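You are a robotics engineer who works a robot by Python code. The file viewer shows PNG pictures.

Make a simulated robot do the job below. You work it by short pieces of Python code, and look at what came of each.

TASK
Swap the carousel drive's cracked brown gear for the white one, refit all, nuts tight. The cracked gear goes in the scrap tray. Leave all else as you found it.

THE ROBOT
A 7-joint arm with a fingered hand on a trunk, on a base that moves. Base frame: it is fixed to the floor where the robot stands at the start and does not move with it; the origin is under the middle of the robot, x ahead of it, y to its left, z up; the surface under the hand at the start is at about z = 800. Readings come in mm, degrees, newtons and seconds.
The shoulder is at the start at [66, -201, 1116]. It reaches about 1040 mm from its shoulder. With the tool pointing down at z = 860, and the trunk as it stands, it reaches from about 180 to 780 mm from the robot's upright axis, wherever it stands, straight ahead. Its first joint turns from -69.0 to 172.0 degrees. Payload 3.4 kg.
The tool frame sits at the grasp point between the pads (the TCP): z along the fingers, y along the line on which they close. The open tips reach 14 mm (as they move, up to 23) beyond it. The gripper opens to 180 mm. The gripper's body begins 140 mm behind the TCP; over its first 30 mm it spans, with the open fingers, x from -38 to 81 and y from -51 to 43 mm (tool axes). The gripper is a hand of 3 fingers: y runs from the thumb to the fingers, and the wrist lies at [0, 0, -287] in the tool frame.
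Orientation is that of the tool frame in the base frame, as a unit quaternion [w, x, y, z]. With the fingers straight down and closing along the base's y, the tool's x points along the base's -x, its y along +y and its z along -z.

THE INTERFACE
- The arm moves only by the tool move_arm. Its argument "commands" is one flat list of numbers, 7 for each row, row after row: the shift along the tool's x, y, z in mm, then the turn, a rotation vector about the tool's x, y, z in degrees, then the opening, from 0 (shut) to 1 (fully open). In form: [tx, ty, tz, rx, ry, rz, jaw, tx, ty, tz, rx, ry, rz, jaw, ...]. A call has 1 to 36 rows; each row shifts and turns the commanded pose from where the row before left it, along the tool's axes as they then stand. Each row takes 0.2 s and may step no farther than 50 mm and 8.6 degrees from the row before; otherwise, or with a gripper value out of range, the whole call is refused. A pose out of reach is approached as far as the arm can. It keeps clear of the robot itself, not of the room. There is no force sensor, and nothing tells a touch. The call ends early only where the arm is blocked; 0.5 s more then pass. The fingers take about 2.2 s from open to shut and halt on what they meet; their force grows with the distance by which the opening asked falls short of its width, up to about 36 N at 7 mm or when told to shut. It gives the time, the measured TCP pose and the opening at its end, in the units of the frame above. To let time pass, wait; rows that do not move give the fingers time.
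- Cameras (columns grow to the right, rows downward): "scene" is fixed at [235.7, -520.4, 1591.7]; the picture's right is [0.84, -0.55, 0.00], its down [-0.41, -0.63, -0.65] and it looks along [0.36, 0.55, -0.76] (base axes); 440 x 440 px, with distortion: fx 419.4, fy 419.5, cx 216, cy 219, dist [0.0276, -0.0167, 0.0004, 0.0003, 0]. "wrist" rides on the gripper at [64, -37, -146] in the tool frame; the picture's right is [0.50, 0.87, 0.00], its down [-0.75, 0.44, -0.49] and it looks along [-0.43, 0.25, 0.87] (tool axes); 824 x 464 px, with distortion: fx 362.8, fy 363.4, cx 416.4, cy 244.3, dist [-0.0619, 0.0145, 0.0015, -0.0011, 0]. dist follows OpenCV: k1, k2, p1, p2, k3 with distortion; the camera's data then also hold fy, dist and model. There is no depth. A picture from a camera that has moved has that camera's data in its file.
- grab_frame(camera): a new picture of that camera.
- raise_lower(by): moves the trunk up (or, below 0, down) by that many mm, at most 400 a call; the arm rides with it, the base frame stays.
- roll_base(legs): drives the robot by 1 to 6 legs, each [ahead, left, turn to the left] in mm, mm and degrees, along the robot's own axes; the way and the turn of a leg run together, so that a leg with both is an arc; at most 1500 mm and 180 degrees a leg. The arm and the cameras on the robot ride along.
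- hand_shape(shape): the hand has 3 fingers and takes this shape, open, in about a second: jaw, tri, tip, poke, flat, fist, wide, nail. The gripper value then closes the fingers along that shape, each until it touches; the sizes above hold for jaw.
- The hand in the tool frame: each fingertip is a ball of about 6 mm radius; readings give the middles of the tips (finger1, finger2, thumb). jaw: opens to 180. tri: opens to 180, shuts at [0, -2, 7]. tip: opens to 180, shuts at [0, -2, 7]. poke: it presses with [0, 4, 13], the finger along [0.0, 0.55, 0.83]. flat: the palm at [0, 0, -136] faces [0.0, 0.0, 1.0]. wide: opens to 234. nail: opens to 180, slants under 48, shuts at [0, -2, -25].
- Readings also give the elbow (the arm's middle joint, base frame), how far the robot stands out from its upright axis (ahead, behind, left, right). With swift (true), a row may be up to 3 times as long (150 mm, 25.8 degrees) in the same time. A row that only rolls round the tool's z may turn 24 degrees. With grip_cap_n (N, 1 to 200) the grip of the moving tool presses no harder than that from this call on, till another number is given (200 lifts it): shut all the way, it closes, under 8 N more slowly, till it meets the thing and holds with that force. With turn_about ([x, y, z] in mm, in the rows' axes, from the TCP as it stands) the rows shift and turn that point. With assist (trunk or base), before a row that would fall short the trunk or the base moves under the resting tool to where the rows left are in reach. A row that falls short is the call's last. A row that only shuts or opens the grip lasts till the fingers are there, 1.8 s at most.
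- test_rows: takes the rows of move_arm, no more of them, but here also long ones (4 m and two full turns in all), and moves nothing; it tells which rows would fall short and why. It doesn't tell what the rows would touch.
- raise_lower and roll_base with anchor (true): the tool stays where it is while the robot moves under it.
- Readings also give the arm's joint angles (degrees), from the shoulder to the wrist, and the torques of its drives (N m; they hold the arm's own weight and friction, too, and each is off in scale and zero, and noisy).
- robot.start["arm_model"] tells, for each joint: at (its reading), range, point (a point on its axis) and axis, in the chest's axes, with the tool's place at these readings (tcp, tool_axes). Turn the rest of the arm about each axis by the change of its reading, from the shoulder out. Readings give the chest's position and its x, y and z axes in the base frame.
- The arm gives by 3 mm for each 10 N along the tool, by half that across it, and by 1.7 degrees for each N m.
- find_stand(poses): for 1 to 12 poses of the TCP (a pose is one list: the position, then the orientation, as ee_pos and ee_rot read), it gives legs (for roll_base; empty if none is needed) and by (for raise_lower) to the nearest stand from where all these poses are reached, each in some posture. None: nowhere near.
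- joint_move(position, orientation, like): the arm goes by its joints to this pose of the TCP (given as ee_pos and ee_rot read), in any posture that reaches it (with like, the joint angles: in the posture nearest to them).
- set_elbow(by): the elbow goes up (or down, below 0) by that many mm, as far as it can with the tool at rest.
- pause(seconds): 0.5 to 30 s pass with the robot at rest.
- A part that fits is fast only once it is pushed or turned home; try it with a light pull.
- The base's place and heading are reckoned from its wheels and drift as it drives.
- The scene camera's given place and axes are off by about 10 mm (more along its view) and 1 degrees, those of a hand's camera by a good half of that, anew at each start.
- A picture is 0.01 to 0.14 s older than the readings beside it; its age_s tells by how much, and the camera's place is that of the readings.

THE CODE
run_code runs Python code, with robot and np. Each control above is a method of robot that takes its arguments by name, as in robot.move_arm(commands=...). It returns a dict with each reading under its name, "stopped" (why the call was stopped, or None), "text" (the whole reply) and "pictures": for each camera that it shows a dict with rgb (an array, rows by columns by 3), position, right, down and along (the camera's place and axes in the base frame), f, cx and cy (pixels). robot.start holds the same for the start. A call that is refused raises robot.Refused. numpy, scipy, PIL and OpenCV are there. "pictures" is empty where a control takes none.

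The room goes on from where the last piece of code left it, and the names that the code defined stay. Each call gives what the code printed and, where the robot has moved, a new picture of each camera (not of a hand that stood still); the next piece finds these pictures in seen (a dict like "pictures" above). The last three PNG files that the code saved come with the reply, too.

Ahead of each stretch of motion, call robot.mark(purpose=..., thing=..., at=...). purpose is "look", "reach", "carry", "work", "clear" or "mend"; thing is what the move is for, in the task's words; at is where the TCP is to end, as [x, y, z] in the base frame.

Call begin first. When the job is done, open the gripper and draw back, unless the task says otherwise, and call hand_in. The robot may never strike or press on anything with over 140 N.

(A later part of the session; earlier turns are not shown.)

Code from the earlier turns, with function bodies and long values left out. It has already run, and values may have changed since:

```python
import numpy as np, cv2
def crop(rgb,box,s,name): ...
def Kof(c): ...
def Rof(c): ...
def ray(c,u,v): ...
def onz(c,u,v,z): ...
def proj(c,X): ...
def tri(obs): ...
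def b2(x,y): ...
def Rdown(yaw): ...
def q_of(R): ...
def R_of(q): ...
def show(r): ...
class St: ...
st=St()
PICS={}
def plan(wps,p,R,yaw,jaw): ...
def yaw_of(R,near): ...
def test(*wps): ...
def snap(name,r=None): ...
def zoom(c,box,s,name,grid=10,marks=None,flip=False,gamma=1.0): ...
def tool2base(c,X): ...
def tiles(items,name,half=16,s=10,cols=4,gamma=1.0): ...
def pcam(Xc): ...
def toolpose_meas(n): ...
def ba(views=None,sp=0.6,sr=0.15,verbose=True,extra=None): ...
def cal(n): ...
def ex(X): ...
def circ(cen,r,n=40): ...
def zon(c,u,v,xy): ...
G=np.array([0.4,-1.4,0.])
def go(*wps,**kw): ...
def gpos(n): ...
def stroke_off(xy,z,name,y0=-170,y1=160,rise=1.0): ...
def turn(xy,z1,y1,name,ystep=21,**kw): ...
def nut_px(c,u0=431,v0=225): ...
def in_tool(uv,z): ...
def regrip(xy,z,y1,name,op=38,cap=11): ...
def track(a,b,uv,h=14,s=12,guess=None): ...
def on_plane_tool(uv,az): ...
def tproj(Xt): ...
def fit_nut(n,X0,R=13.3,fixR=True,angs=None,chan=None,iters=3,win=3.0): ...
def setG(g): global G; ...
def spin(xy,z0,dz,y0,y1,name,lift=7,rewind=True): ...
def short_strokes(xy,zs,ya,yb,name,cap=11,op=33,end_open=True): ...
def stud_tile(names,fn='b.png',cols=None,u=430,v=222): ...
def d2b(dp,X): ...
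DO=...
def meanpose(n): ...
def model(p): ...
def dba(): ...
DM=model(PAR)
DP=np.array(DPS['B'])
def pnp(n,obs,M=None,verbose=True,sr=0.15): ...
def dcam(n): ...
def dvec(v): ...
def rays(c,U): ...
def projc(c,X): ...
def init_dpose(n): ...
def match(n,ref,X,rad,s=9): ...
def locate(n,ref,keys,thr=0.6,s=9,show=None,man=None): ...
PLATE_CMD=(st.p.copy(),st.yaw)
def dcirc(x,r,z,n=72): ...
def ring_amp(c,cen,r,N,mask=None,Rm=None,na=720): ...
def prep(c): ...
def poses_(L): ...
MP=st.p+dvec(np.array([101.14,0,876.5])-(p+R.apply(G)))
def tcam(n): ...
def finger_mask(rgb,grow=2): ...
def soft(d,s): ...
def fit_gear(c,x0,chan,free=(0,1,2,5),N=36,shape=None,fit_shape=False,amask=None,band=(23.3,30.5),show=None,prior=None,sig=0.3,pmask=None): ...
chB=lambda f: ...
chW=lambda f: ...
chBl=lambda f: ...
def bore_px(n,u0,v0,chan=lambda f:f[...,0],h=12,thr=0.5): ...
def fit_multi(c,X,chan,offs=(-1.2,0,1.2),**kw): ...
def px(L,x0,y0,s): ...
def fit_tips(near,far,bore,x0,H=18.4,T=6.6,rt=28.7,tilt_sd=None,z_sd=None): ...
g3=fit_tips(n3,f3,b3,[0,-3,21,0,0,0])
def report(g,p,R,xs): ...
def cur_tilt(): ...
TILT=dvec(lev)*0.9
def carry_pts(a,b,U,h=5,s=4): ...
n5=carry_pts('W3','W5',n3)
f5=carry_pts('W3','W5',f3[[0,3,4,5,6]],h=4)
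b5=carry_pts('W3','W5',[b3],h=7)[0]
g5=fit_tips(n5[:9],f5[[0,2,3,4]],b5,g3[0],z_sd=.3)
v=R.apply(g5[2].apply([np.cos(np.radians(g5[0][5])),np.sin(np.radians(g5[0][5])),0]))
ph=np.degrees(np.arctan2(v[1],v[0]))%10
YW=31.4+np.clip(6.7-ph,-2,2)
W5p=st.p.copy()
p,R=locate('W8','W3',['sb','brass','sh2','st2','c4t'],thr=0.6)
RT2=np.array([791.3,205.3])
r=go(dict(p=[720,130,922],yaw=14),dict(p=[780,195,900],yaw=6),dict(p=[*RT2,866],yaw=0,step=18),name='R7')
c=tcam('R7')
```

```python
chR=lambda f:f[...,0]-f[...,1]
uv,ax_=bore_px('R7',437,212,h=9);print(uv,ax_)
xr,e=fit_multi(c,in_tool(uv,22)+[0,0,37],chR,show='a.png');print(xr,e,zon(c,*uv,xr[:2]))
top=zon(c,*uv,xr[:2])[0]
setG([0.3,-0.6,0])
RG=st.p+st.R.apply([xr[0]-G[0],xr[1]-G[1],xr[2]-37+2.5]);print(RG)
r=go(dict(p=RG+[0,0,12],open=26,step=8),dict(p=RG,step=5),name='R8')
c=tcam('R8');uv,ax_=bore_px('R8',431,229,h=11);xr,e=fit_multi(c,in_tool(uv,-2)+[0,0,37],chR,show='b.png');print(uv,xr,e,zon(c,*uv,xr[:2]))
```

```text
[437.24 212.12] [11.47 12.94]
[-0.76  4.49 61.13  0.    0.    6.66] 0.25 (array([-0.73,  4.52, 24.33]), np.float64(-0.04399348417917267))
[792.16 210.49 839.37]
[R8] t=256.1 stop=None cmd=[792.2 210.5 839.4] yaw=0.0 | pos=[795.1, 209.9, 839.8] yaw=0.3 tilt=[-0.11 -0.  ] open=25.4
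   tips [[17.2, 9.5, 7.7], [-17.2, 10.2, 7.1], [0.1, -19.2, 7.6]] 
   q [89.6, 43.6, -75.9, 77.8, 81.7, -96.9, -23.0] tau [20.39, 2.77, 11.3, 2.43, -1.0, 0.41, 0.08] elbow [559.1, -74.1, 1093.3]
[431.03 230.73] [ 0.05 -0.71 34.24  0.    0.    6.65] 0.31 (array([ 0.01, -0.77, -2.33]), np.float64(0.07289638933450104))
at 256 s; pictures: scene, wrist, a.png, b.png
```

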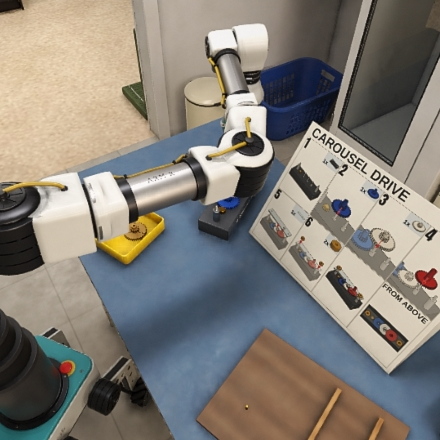

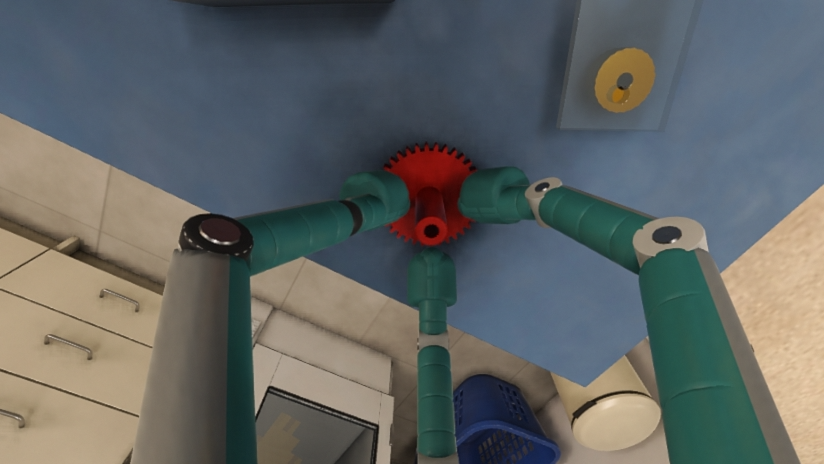

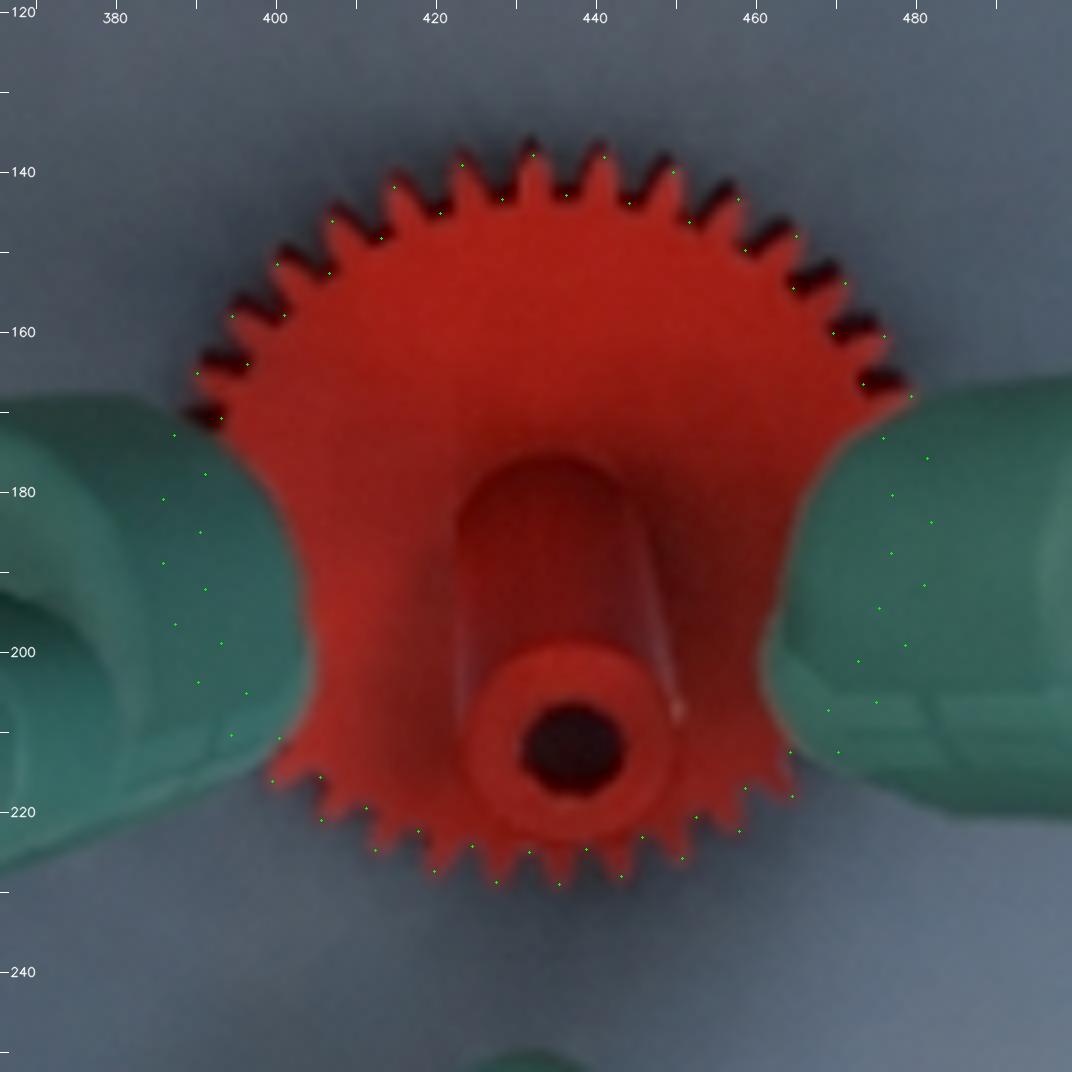

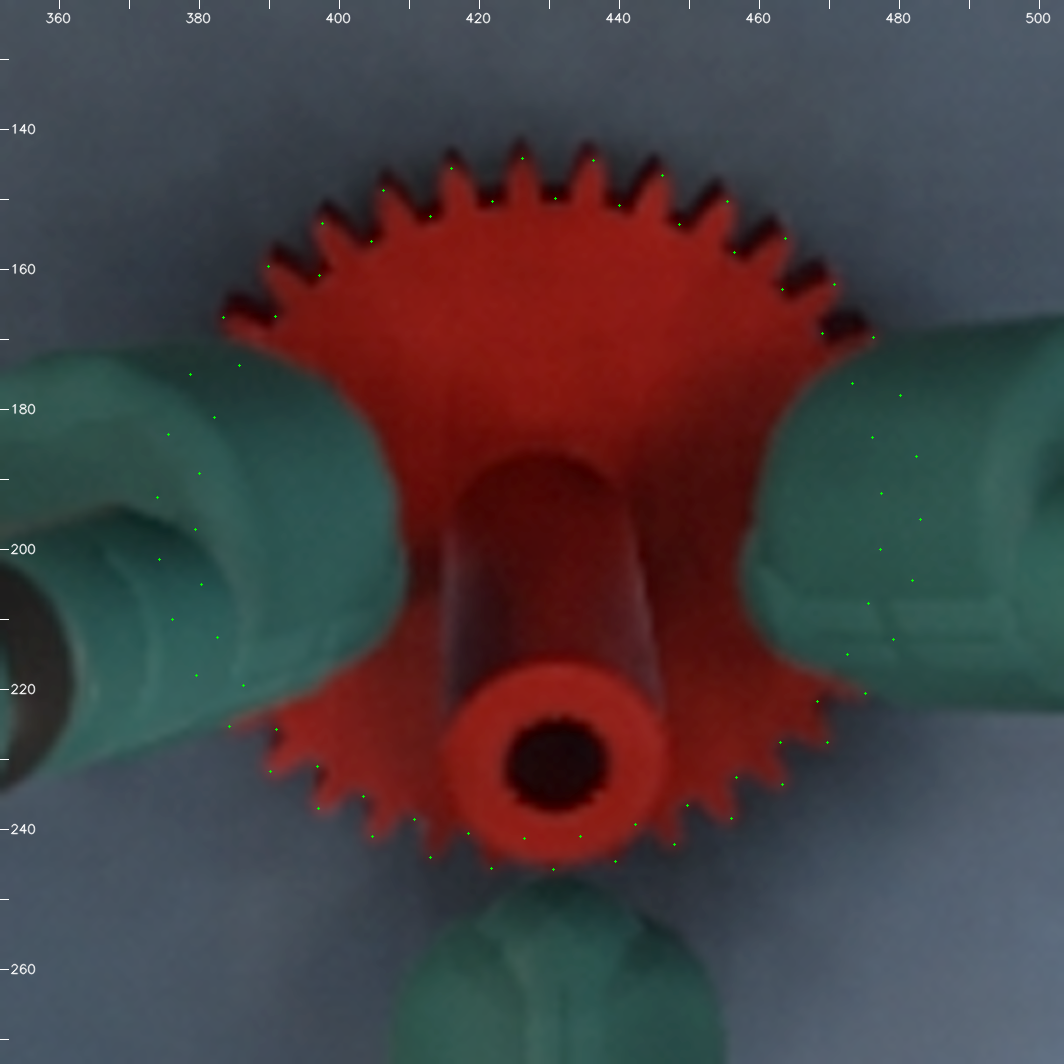

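```python
r=go(dict(open=20),dict(open=0),dict(n=4),name='R9',grip_cap_n=8)
RPg=d2b(DP,[137.5,0,0])[0][:2]+[-1.2,0.6]
robot.mark(purpose='carry',thing='red gear',at=[*RPg,920])
assert 6<r['opening']<19
r=go(dict(p=RG+[0,0,22],step=11),dict(p=[775,195,915],yaw=8,step=28),dict(p=[730,140,942],yaw=18,step=28),dict(p=[*(RPg+[3,8]),938],yaw=24,step=25),dict(p=[*RPg,920],step=9),name='R10')
p,R=locate('R10','W8',['sm','sb','sh2','st2','c4t'],thr=0.6,show='b.png')
zoom(PICS['R10'],(360,120,500,260),8,'a.png',gamma=.7)
```

```text
[R9] t=258.2 stop=None cmd=[792.2 210.5 839.4] yaw=0.0 | pos=[795.1, 209.8, 839.7] yaw=0.3 tilt=[-0.11 -0.11] open=16.2
   tips [[8.4, 4.9, 6.0], [-8.6, 5.0, 6.5], [0.3, -11.5, 5.7]] 
   q [89.6, 43.6, -75.9, 77.8, 81.7, -96.9, -23.0] tau [20.99, 2.29, 11.38, 2.21, -0.81, 0.32, 0.16] elbow [561.2, -76.6, 1093.5]
[R10] t=261.6 stop=None cmd=[691.1  85.9 920. ] yaw=24.0 | pos=[692.8, 87.3, 919.7] yaw=23.9 tilt=[0.06 0.25] open=16.3
   tips [[9.5, 4.4, 6.5], [-9.2, 3.9, 5.7], [0.0, -12.4, 5.6]] 
   q [92.9, 67.1, -71.0, 110.4, 93.1, -104.1, -36.2] tau [13.71, 2.61, 11.91, 0.65, -0.92, 0.39, 0.1] elbow [517.3, -224.5, 1123.1]
R10 G in drive [138.11  -0.08 922.42] yaw -6.46 tilt [0.17 0.19] d [-0.27 -0.88  1.59 -0.01  0.    0.42] res {'sm': (-0.2, -0.0), 'sb': (0.1, -0.0), 'st2': (0.0, 0.1)}
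  scores {'sm': 0.89, 'sb': 0.96, 'sh2': 0.51, 'st2': 0.72, 'c4t': 0.47}
at 262 s; pictures: scene, wrist, b.png, a.png
```

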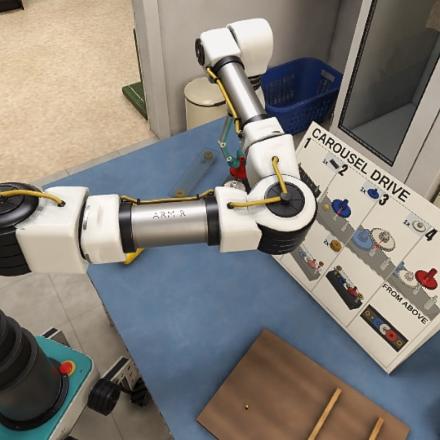

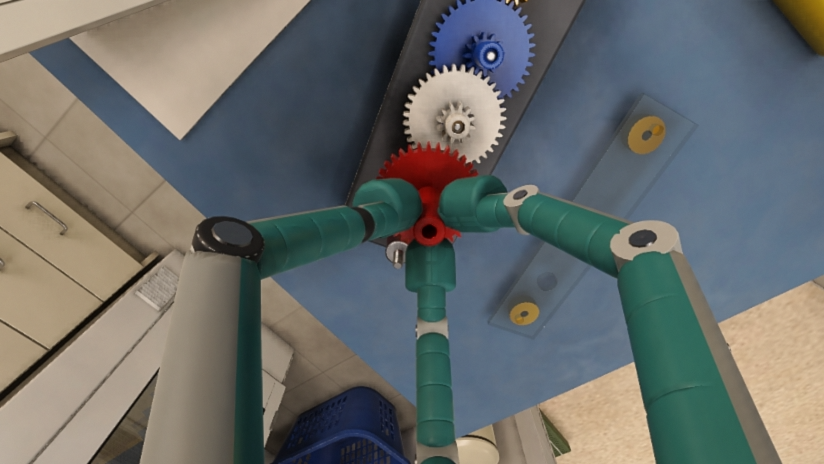

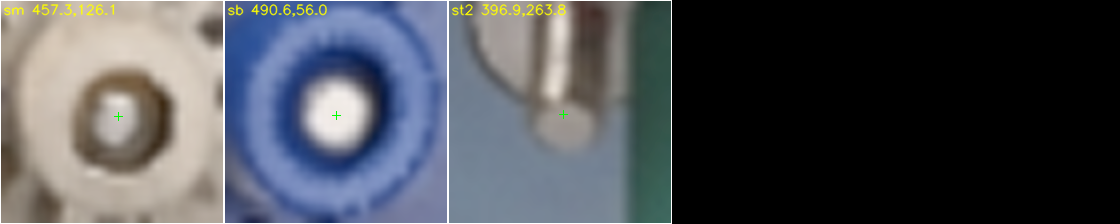

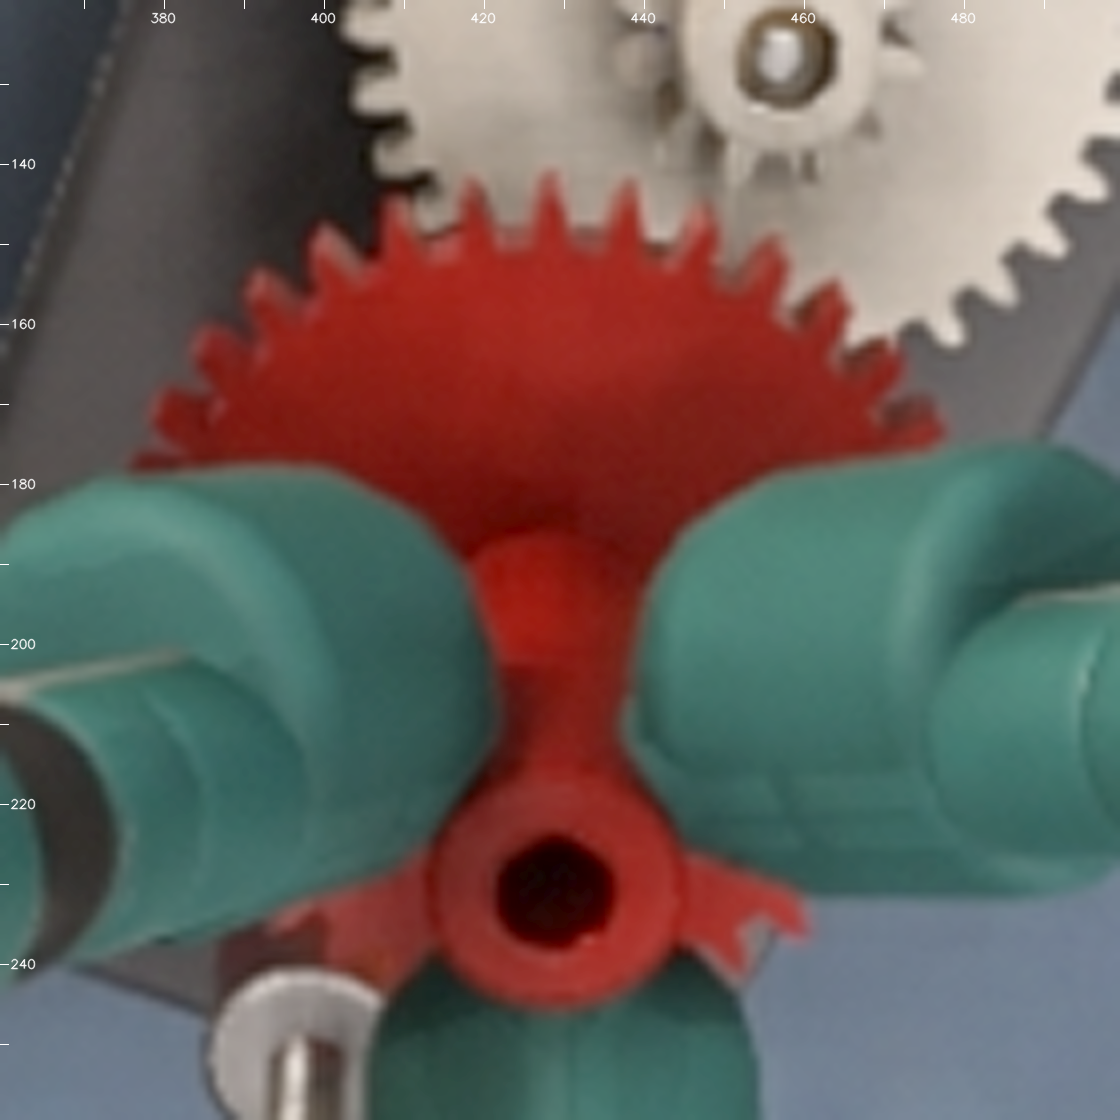

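```python
DO['R10']=dict(sm=(457.4,126.2,.3),sb=(490.6,56.0,.3),st2=(397.4,265.4,.35))
p,R=pnp('R10',DO['R10'])
print(fit_gear(dcam('R10'),[101.14,0,856,0,0,0],chW,free=(0,1,5),amask=lambda a:(a>50)&(a<310)),fit_gear(dcam('R10'),[64.75,0,848.3,0,0,0],chBl,free=(0,1,5),amask=lambda a:(a>60)&(a<300)))
nr=px([(162,392),(205,326),(258,268),(325,223),(396,191),(470,174),(549,169),(630,175),(706,198),(776,234),(837,281),(890,338),(927,395)],360,120,8)
fr=px([(740,975),(808,938)],360,120,8);br=px([(555,891)],360,120,8)[0]
gr=fit_tips(nr,fr,br,[0,-1.5,34.5,0,0,0],H=36.8,z_sd=.7);B,ax=report(gr,p,R,137.5)
c=dcam('R10')
for uv in [(475,127.5),(450.5,143),(459,143.5)]:
    X=onz(c,*uv,863.8)-[101.14,0.14,0];print(np.hypot(*X[:2]).round(1),(np.degrees(np.arctan2(X[1],X[0]))%30).round(1))
a=np.radians(11.4+30*np.arange(12));zoom(c,(425,95,490,160),16,'a.png',marks=projc(c,np.c_[101.14+10.5*np.cos(a),.14+10.5*np.sin(a),863.8+0*a]),gamma=1.6)
```

```text
R10 G in drive [138.1   -0.21 921.25] yaw -6.75 tilt [0.18 0.22] d [-0.27 -1.01  0.42 -0.    0.03  0.13] res {'sm': (-0.2, 0.3), 'sb': (0.1, -0.2), 'st2': (0.1, -0.1)}
(array([100.98,  -0.09, 856.  ,   0.  ,   0.  ,   6.31]), 0.22) (array([ 64.6 ,  -0.61, 848.3 ,   0.  ,   0.  ,   3.27]), 0.21)
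disc [-0.16 -1.3  33.3  -0.88 -0.22  0.39] sd [0.1  0.09 0.35 0.16 0.18 0.15] rms 0.27 top [-0.02 -1.86 -3.5 ] bottom [-0.19 -1.2  39.9 ]
bottom in drive [138.37  -0.74 881.35] off axis [ 0.87 -0.74] axis(down) [ 0.    0.02 -1.  ] tilt 1.03 phase 2.85
10.7 12.1
10.8 10.3
11.0 5.2
at 262 s; pictures: a.png
```

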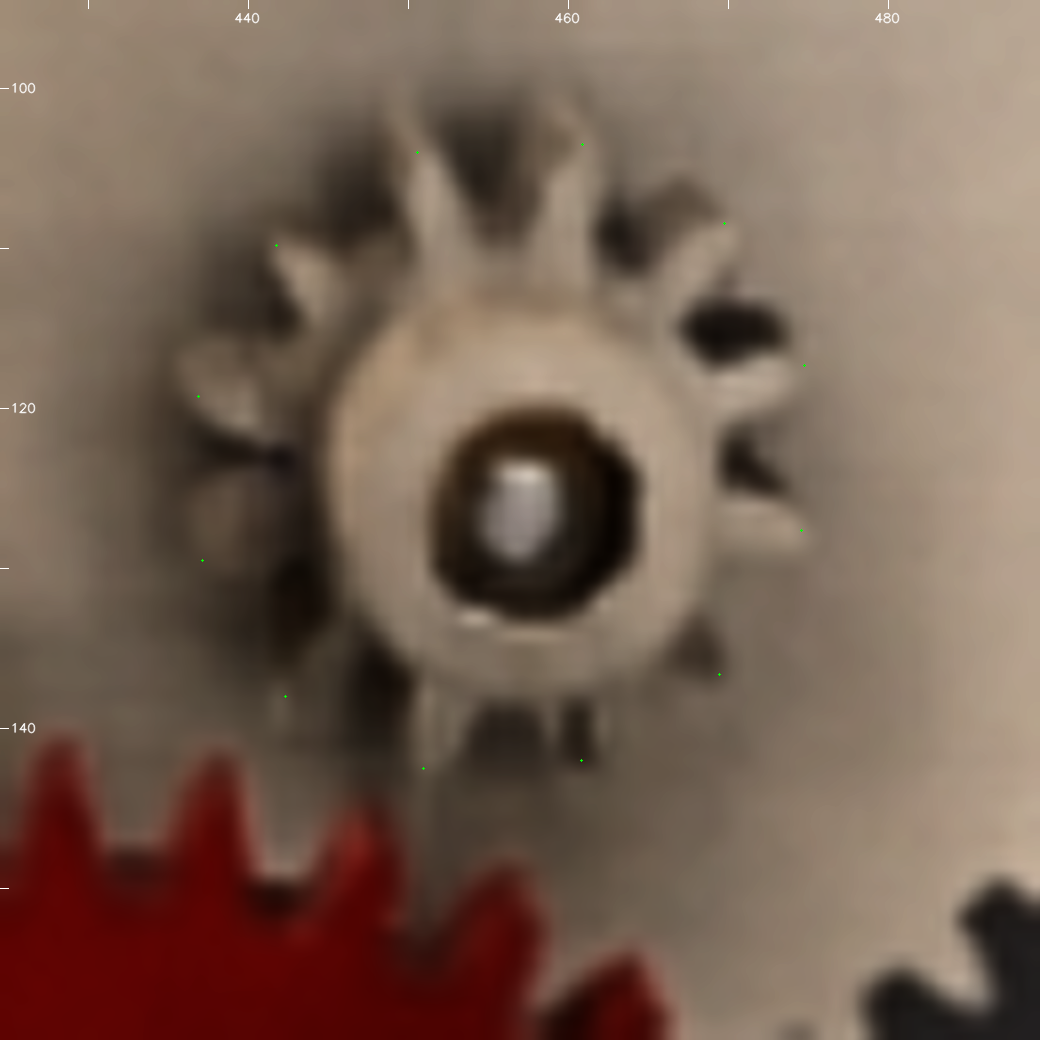

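```python
gr=fit_tips(nr,fr,br,[0,-1.5,34.3,0,0,0],H=36.8,z_sd=.25);B,ax=report(gr,p,R,137.5)
setG(gr[1])
TILT=dvec(np.degrees(np.cross(ax,[0,0,-1.])))*0.8;TILT[2]=0;print(TILT)
RI=st.p+dvec(np.array([137.5,0,874.5])-B)
r=go(dict(p=RI,yaw=22.4,tilt=TILT,n=3),name='R11')
p,R=locate('R11','R10',['sm','sb','st2'],thr=0.6)
n_=carry_pts('R10','R11',nr);f_=carry_pts('R10','R11',fr,h=4);b_=carry_pts('R10','R11',[br],h=7)[0];print((n_-nr).round(1).T,f_-fr,b_-br)
g_=fit_tips(nr+np.median(n_-nr,0),f_,b_,gr[0],H=36.8,z_sd=.15);B,ax=report(g_,p,R,137.5)
```

```text
disc [-0.31 -1.18 33.92 -0.8  -0.05  0.38] sd [0.07 0.07 0.21 0.16 0.17 0.15] rms 0.32 top [-0.28 -1.69 -2.88] bottom [-0.32 -1.09 40.52]
bottom in drive [138.51  -0.64 880.72] off axis [ 1.01 -0.64] axis(down) [-0.    0.02 -1.  ] tilt 0.97 phase 2.87
[-0.64 -0.45  0.  ]
[R11] t=262.7 stop=None cmd=[690.6  85.7 873.3] yaw=22.4 | pos=[692.3, 86.7, 914.9] yaw=22.5 tilt=[-0.47 -0.56] open=16.3
   tips [[9.5, 4.4, 6.5], [-9.2, 3.9, 5.7], [0.0, -12.4, 5.6]] 
   q [92.3, 67.3, -71.4, 111.5, 91.9, -103.7, -34.2] tau [13.47, 2.49, 11.7, 0.86, -0.95, 0.3, 0.17] elbow [518.5, -229.7, 1122.5]
R11 G in drive [137.66  -1.54 874.4 ] yaw -8.03 tilt [-0.73 -0.23] d [-0.36 -0.64 -0.12 -0.    0.01  0.27] res {'sm': (-0.2, 0.1), 'sb': (0.1, -0.0), 'st2': (0.1, -0.0)}
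  scores {'sm': 0.95, 'sb': 0.99, 'st2': 0.97}
min score 0.52
min score 0.78
min score 0.98
[[ 0.2  0.2  0.   0.  -2.8 -3.5  0.   0.   0.5  0.   0.   4.  -1. ]
 [-0.5  0.   0.   0.  -3.  -2.8  0.5  1.   1.   1.2 -0.2  4.   0.8]] [[ 0.    0.5 ]
 [-0.25 -0.25]] [0. 0.]
disc [-0.3  -1.22 33.79 -0.81 -0.12  0.43] sd [0.06 0.07 0.14 0.16 0.16 0.15] rms 0.32 top [-0.22 -1.73 -3.01] bottom [-0.31 -1.12 40.38]
bottom in drive [137.65  -1.58 874.53] off axis [ 0.15 -1.58] axis(down) [ 0.01  0.   -1.  ] tilt 0.47 phase 1.54
at 263 s; pictures: scene, wrist
```

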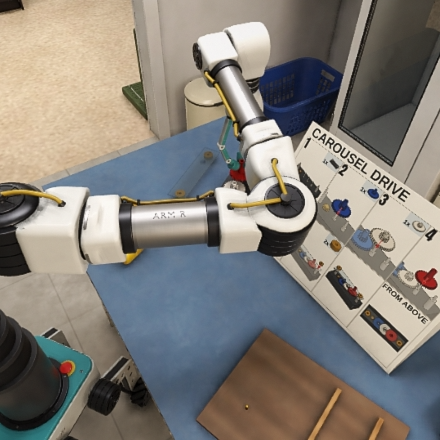

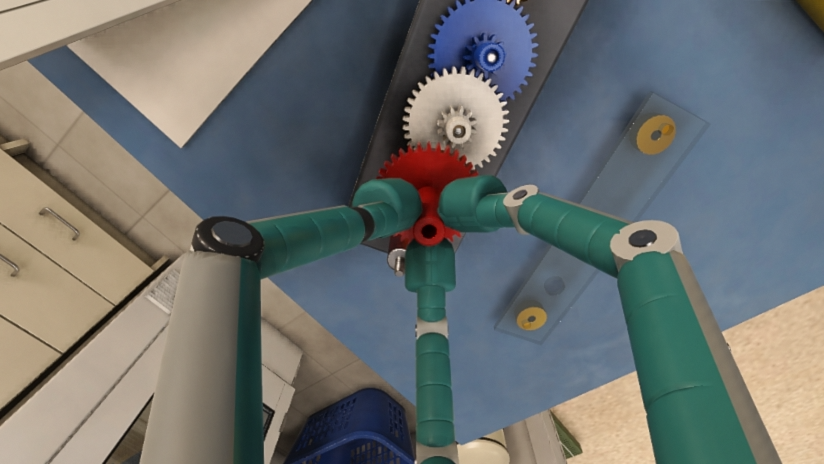

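```python
RI=RI+dvec([-0.1,1.3,-0.8])
r=go(dict(p=RI,yaw=22.2,tilt=TILT),name='R12')
p,R=locate('R12','R10',['sm','sb','st2'],thr=0.6)
b_=carry_pts('R10','R12',[br],h=7)[0];print(b_-br);B,ax=report(gr,p,R,137.5)
```

```text
[R12] t=262.9 stop=None cmd=[689.9  86.8 872.5] yaw=22.2 | pos=[692.2, 86.7, 914.7] yaw=22.5 tilt=[-0.47 -0.56] open=16.3
   tips [[9.5, 4.4, 6.5], [-9.2, 3.9, 5.7], [0.0, -12.4, 5.6]] 
   q [92.3, 67.3, -71.4, 111.6, 91.8, -103.7, -34.1] tau [13.35, 1.75, 11.97, 0.67, -0.93, 0.38, 0.2] elbow [518.5, -229.7, 1122.5]
R12 G in drive [137.59  -1.7  873.89] yaw -8.19 tilt [-0.75 -0.24] d [-0.33 -0.83 -0.42 -0.01  0.01  0.13] res {'sm': (-0.3, -0.1), 'sb': (0.2, 0.0), 'st2': (0.1, -0.0)}
  scores {'sm': 0.96, 'sb': 0.99, 'st2': 0.94}
min score 0.98
[0. 0.]
bottom in drive [137.59  -1.7  873.89] off axis [ 0.09 -1.7 ] axis(down) [ 0.01  0.   -1.  ] tilt 0.4 phase 1.43
at 263 s; pictures: scene, wrist
```

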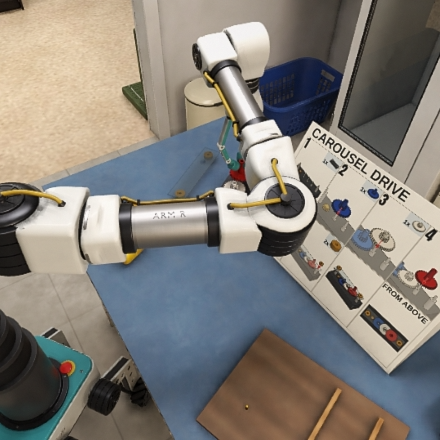

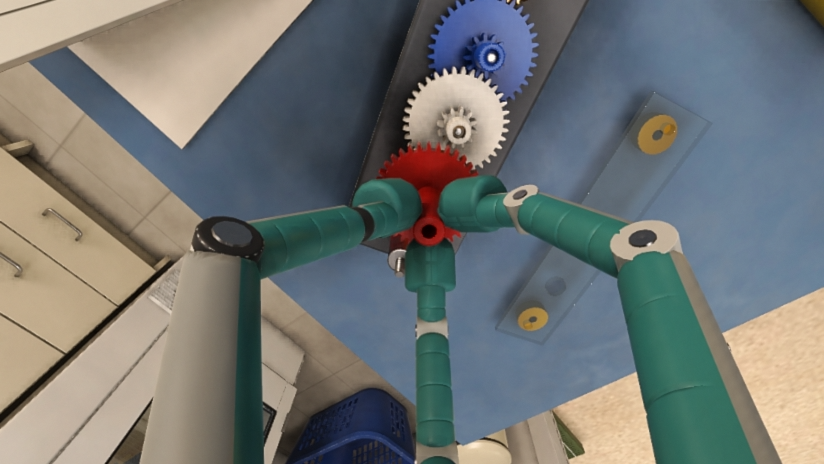

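```python
r=robot.pause(seconds=0.5);st.last=r;snap('R13',r);print(r['ee_pos'])
p,R=locate('R13','R10',['sm','sb','st2'],thr=0.6)
b_=carry_pts('R10','R13',[br],h=7)[0];print(b_-br);B,ax=report(gr,p,R,137.5)
```

```text
[691.9, 87.1, 913.6]
R13 G in drive [137.96  -0.69 872.93] yaw -8.23 tilt [-0.77 -0.25] d [ 0.05 -0.38 -0.19 -0.    0.    0.06] res {'sm': (-0.1, 0.0), 'sb': (0.0, -0.0), 'st2': (0.0, -0.0)}
  scores {'sm': 0.95, 'sb': 0.99, 'st2': 0.96}
min score 0.98
[0. 0.]
bottom in drive [137.96  -0.69 872.93] off axis [ 0.46 -0.69] axis(down) [ 0.01  0.   -1.  ] tilt 0.42 phase 1.39
at 263 s; pictures: scene, wrist
```

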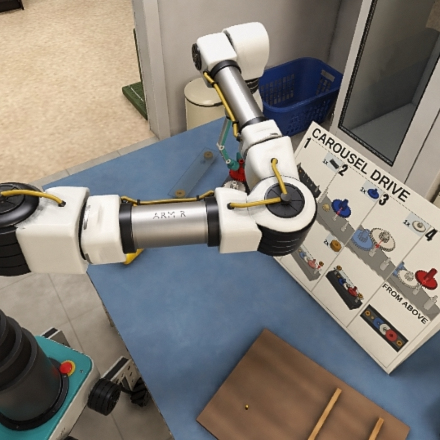

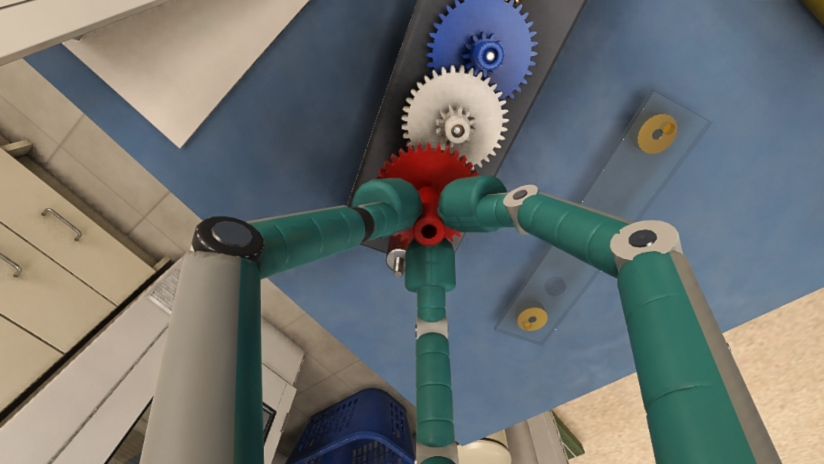

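```python
robot.mark(purpose='work',thing='red gear',at=[RI[0],RI[1],898])
RI=RI+dvec([-0.3,0.5,0])
r=go(dict(p=RI,tilt=TILT),dict(p=RI+[0,0,-6.5],tilt=TILT,step=1.4),name='R14')
p,R=locate('R14','R13',['sm','sb','st2'],thr=0.6)
n_=carry_pts('R13','R14',nr);f_=carry_pts('R13','R14',fr,h=4);b_=carry_pts('R13','R14',[br],h=7)[0];print((n_-nr).round(1).T,f_-fr,b_-br)
B,ax=report(gr,p,R,137.5)
zoom(PICS['R14'],(360,110,500,260),8,'a.png',gamma=.8)
```

```text
[R14] t=265.0 stop=None cmd=[689.4  87.1 866. ] yaw=22.2 | pos=[690.1, 88.0, 906.2] yaw=22.5 tilt=[-0.47 -0.56] open=16.2
   tips [[8.9, 2.8, 5.8], [-9.2, 3.9, 5.7], [0.0, -12.4, 5.6]] 
   q [91.5, 67.4, -71.6, 112.0, 91.3, -102.9, -33.9] tau [13.43, 2.78, 11.67, 0.97, -0.92, 0.37, 0.12] elbow [515.8, -227.3, 1118.2]
R14 G in drive [136.87   0.45 866.43] yaw -8.21 tilt [-0.7  -0.21] d [-0.4  -0.77  0.19 -0.   -0.01  0.11] res {'sm': (-0.1, -0.2), 'sb': (0.0, 0.1), 'st2': (0.0, 0.1)}
  scores {'sm': 0.97, 'sb': 1.0, 'st2': 0.98}
min score 0.45
min score 0.74
min score 0.97
[[-2.8 -2.5 -2.2 -3.  -3.5 -2.5 -1.8 -1.8 -3.   4.  -2.5 -2.2 -2.2]
 [ 2.5  1.8  2.   1.8  3.8  1.2  2.   2.2  3.5  3.2  0.  -0.5  0.2]] [[-0.75 -1.75]
 [ 0.    1.5 ]] [ 0.5 -1. ]
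bottom in drive [136.87   0.45 866.43] off axis [-0.63  0.45] axis(down) [ 0.01  0.   -1.  ] tilt 0.38 phase 1.41
at 265 s; pictures: scene, wrist, a.png
```

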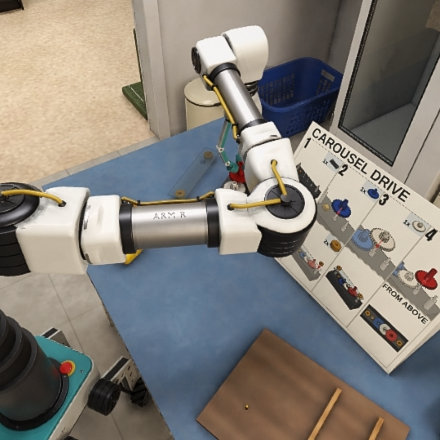

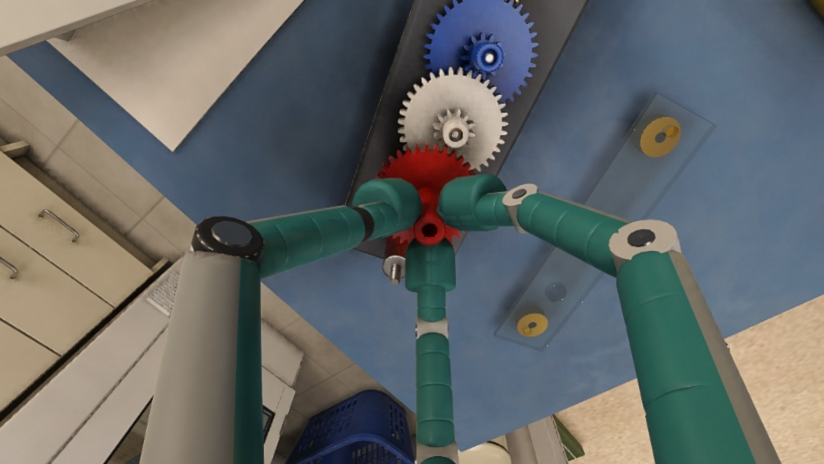

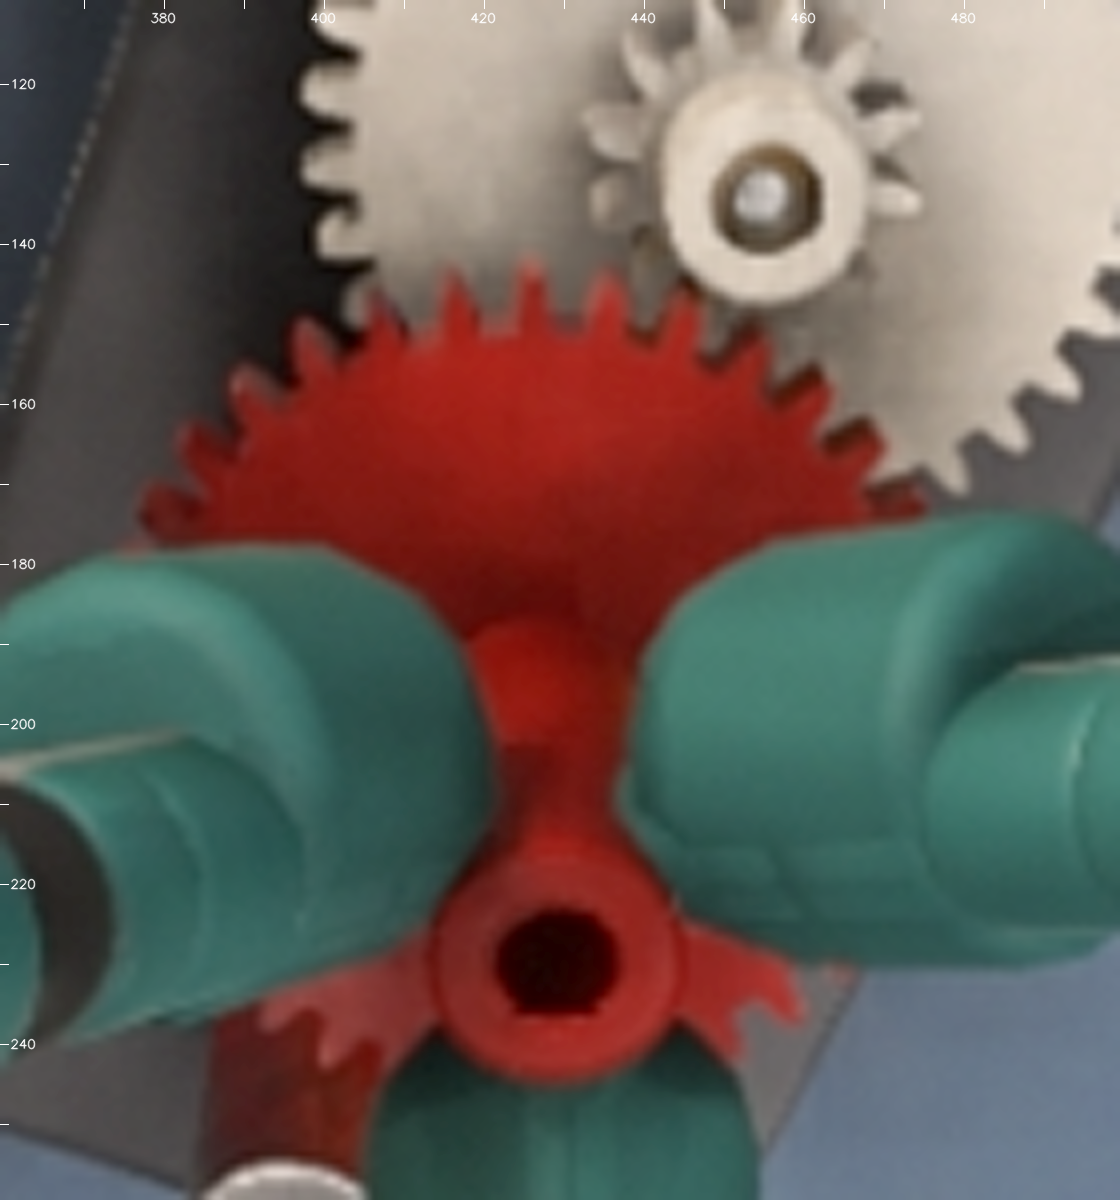

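```python
nr2=px([(150,487),(190,423),(243,364),(305,316),(374,283),(451,263),(530,256),(610,262),(758,320),(817,365),(870,420),(908,485)],360,110,8)
fr2=px([(261,1025),(324,1068),(736,1060),(800,1022)],360,110,8);br2=px([(558,962)],360,110,8)[0]
gr2=fit_tips(nr2,fr2,br2,[0,-1.5,34.3,0,0,0],H=36.8,z_sd=.3);B,ax=report(gr2,p,R,137.5)
print(fit_gear(dcam('R14'),[101.14,0,856,0,0,0],chW,free=(0,1,5),amask=lambda a:(a>60)&(a<300)))
topd=p+R.apply(gr2[0][:3]+gr2[2].apply([0,0,-36.8]));print('hub top in drive',topd)
```

```text
disc [-1.16 -1.5  33.86 -0.54 -2.24  9.7 ] sd [0.08 0.07 0.23 0.15 0.15 0.13] rms 0.32 top [ 0.28 -1.84 -2.91] bottom [-1.41 -1.43 40.45]
bottom in drive [137.9   -0.05 866.5 ] off axis [ 0.4  -0.05] axis(down) [ 0.04 -0.01 -1.  ] tilt 2.55 phase 2.09
(array([100.99,  -0.14, 856.  ,   0.  ,   0.  ,   6.17]), 0.23)
hub top in drive [136.01   0.32 909.86]
at 265 s; pictures: none, as the robot has not moved
```

```python
R14p=st.p.copy()+dvec([1.2,-0.3,0])
r=go(dict(p=R14p+[0,0,-1],yaw=21.7,tilt=TILT),dict(p=R14p+[0,0,-10.2],tilt=TILT,step=1.5),name='R15')
p,R=locate('R15','R14',['sm','sb','st2'],thr=0.6)
b_=carry_pts('R14','R15',[br2],h=7)[0];print(b_-br2)
print('hub top',zon(dcam('R15'),*b_,np.array([137.5,0])))
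zoom(PICS['R15'],(360,110,500,260),8,'a.png',gamma=.8)
```

```text
[R15] t=267.1 stop=None cmd=[690.6  87.4 855.8] yaw=21.7 | pos=[692.4, 88.4, 897.5] yaw=22.0 tilt=[-0.59 -0.58] open=16.2
   tips [[9.0, 4.0, 6.0], [-9.2, 3.9, 5.7], [0.0, -12.4, 5.6]] 
   q [90.5, 67.5, -71.9, 111.9, 90.5, -101.9, -33.7] tau [13.4, 2.86, 11.84, 0.85, -0.8, 0.28, 0.06] elbow [512.1, -230.0, 1115.5]
R15 G in drive [138.13  -0.17 856.62] yaw -8.71 tilt [-0.76 -0.17] d [-1.23 -0.59 -0.4  -0.   -0.    0.13] res {'sm': (-0.0, -0.0), 'sb': (0.0, 0.0), 'st2': (0.0, 0.0)}
  scores {'sm': 0.96, 'sb': 1.0, 'st2': 0.91}
min score 0.97
[-1.   1.5]
hub top (array([137.74,  -0.54, 900.91]), np.float64(-0.5873368914758247))
at 267 s; pictures: scene, wrist, a.png
```

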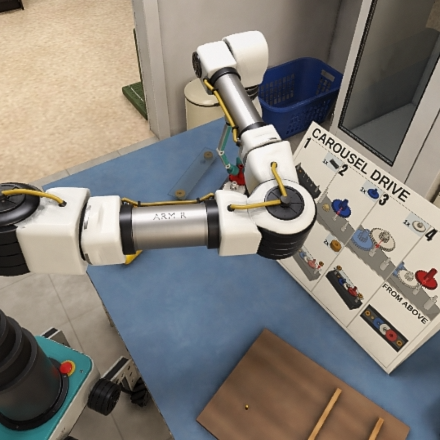

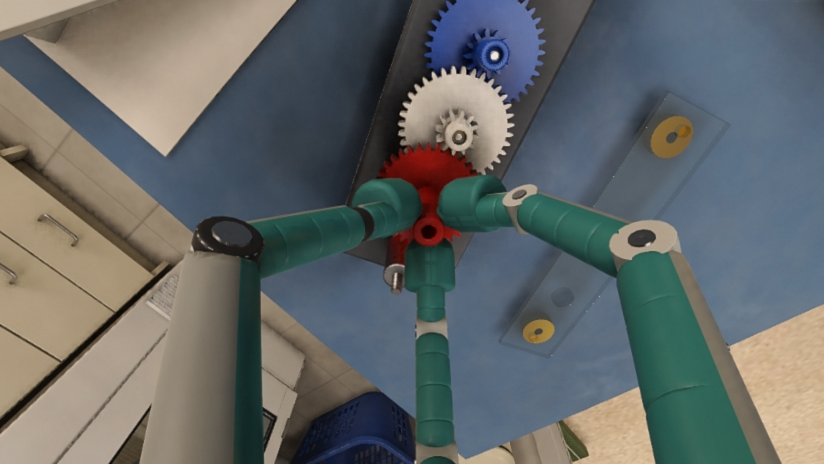

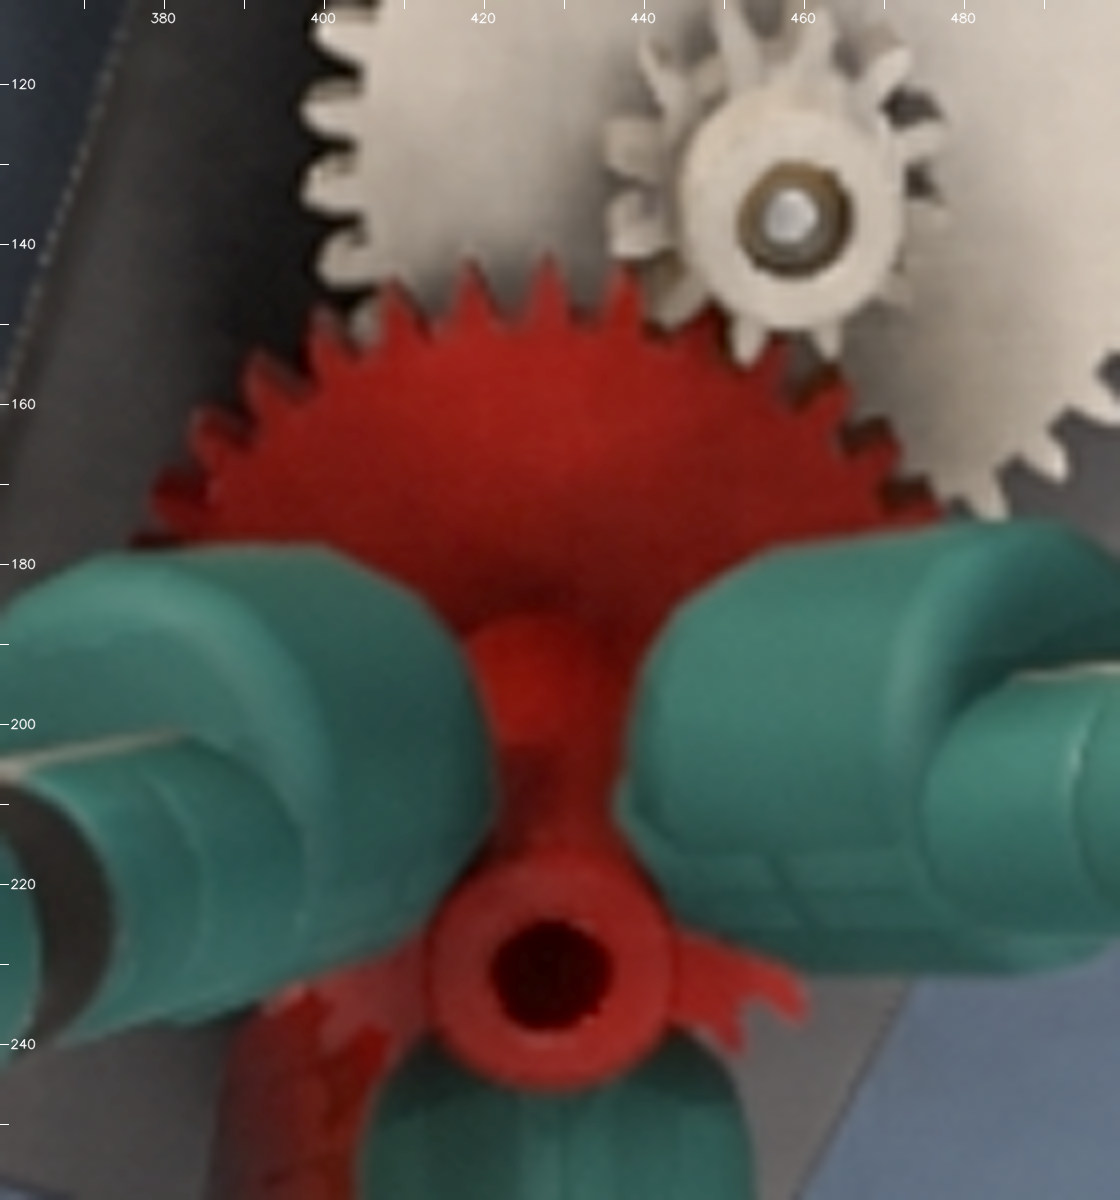

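```python
robot.mark(purpose='clear',thing='red gear',at=[*RPg,930])
r=go(dict(open=26,tilt=TILT),dict(tilt=TILT),name='R16',quiet=True)
setG([0,-12,0])
r=go(dict(p=st.p+[0,0,32],step=16,open=40),name='R17')
p,R=locate('R17','R14',['sm','sb','st2'],thr=0.6)
c=dcam('R17');print(fit_gear(c,[137.5,0,863.7,0,0,0],chR,free=(0,1,2,5)),fit_gear(c,[101.14,0,856,0,0,0],chW,free=(0,1,2,5),amask=lambda a:(a>60)&(a<300)))
uv,_=bore_px('R17',*projc(c,DM['red'])[0],h=9);print('hub top',onz(c,*uv,900.74))
PPg=PLATE_CMD[0]+Rdown(PLATE_CMD[1]).apply([0,-12+9.5,0]);print(PPg)
robot.mark(purpose='reach',thing='clear plate',at=[PPg[0],PPg[1],850])
r=go(dict(p=[660,150,930],yaw=-60,ystep=18,open=70),dict(p=[635,200,890],yaw=-130,ystep=18,open=92),dict(p=[PPg[0],PPg[1],848],yaw=-149.3,step=20),name='Q0',swift=True)
zoom(PICS['R17'],(340,0,560,290),4,'a.png',gamma=.8)
```

```text
[R17] t=269.7 stop=None cmd=[694.   77.6 928.4] yaw=21.7 | pos=[691.8, 88.8, 929.7] yaw=22.0 tilt=[-0.34 -0.07] open=40.3
   tips [[23.5, 13.7, 7.7], [-21.6, 12.9, 7.0], [-0.4, -26.8, 7.1]] 
   q [93.0, 66.7, -69.8, 110.6, 93.4, -105.6, -33.6] tau [14.32, 1.62, 12.15, 0.38, -0.75, 0.23, 0.19] elbow [519.4, -220.8, 1126.7]
R17 G in drive [135.19  -9.64 929.82] yaw -8.66 tilt [-0.29  0.14] d [-1.05 -0.93  0.22 -0.   -0.    0.22] res {'sm': (0.0, -0.0), 'sb': (-0.0, 0.0), 'st2': (-0.0, 0.0)}
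  scores {'sm': 0.97, 'sb': 0.99, 'st2': 0.88}
(array([137.63,  -0.65, 864.71,   0.  ,   0.  ,   0.93]), 0.31) (array([101.01,  -0.27, 856.56,   0.  ,   0.  ,   6.25]), 0.21)
hub top [137.86  -0.48 900.74]
[629.92 205.15 821.8 ]
[Q0] t=272.6 stop=None cmd=[629.9 205.2 848. ] yaw=-149.3 | pos=[638.4, 193.2, 848.8] yaw=-149.3 tilt=[ 0.28 -0.16] open=91.8
   tips [[44.8, 26.2, 7.0], [-45.5, 26.6, 7.2], [0.1, -52.2, 6.2]] 
   q [88.5, 56.5, -76.9, 114.5, 87.0, -96.8, 151.0] tau [15.58, 2.88, 11.77, 1.52, -0.96, 0.42, 0.17] elbow [543.8, -159.8, 1096.6]
at 273 s; pictures: scene, wrist, a.png
```

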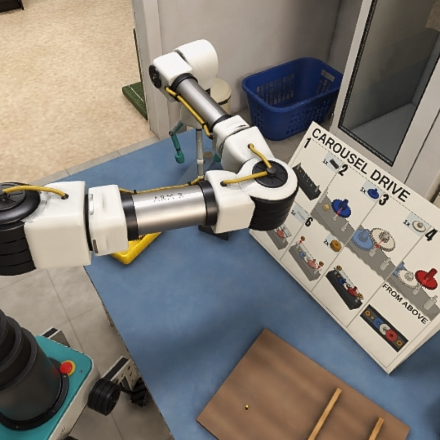

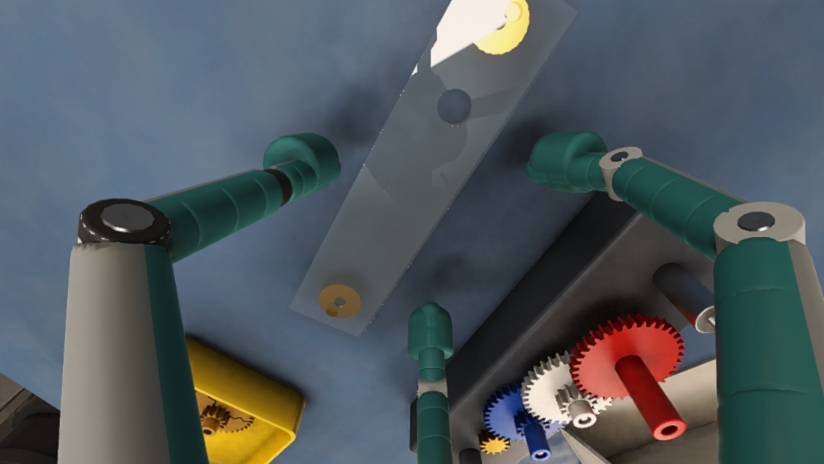

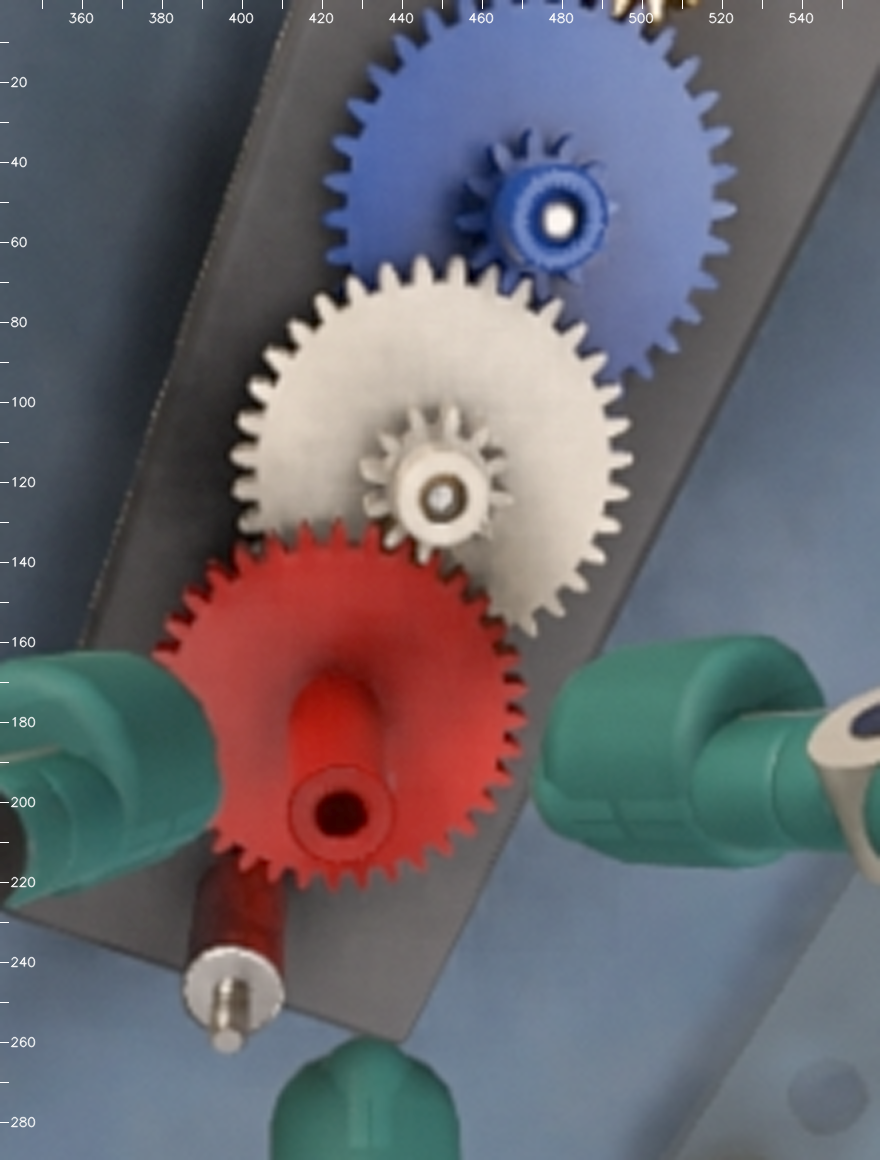

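```python
print(list(PICS.keys()))
from PIL import Image
Image.fromarray(PICS['Q0']['rgb']).save('/tmp/q0.png')
Image.fromarray(PICS['P6']['rgb']).save('/tmp/p6.png')
Image.fromarray(PICS['P5']['rgb']).save('/tmp/p5.png')
```

```text
['L1', 'L2', 'N1a', 'N1g', 'N1r1', 'N1r2', 'N1r3', 'N1b', 'N1s2', 'N1c', 'N1g2', 't1', 't2', 'g3', 't3', 'p3', 'o3', 'o3b', 'g4', 't4', 'g5', 't5', 'p5', 'c1', 'd1', 'd2', 'd3', 'd4', 'N2a', 'N2b', 'N2g', 'N2t0', 'N2t1', 'x0', 'x1', 'f0', 'f0b', 'f1', 'x2', 'x3e', 'x3', 'x4e', 'x4', 'x5e', 'x5', 'N2c', 'N2d', 's3', 's6', 's9', 's12', 's14', 's14p', 'e1', 'e2', 'P0', 'P1', 'P2', 'P3', 'P4', 'P5', 'P6', 'R0', 'R1', 'R2', 'R3', 'R4', 'R5', 'R6', 'B0', 'B1', 'B2', 'B3', 'B4', 'T0', 'T1', 'T2', 'W0', 'W1', 'W2', 'W3', 'W4', 'W5', 'W6', 'W7', 'W8', 'R7', 'R8', 'R9', 'R10', 'R11', 'R12', 'R13', 'R14', 'R15', 'R16', 'R17', 'Q0']
at 273 s; pictures: q0.png, p6.png, p5.png
```

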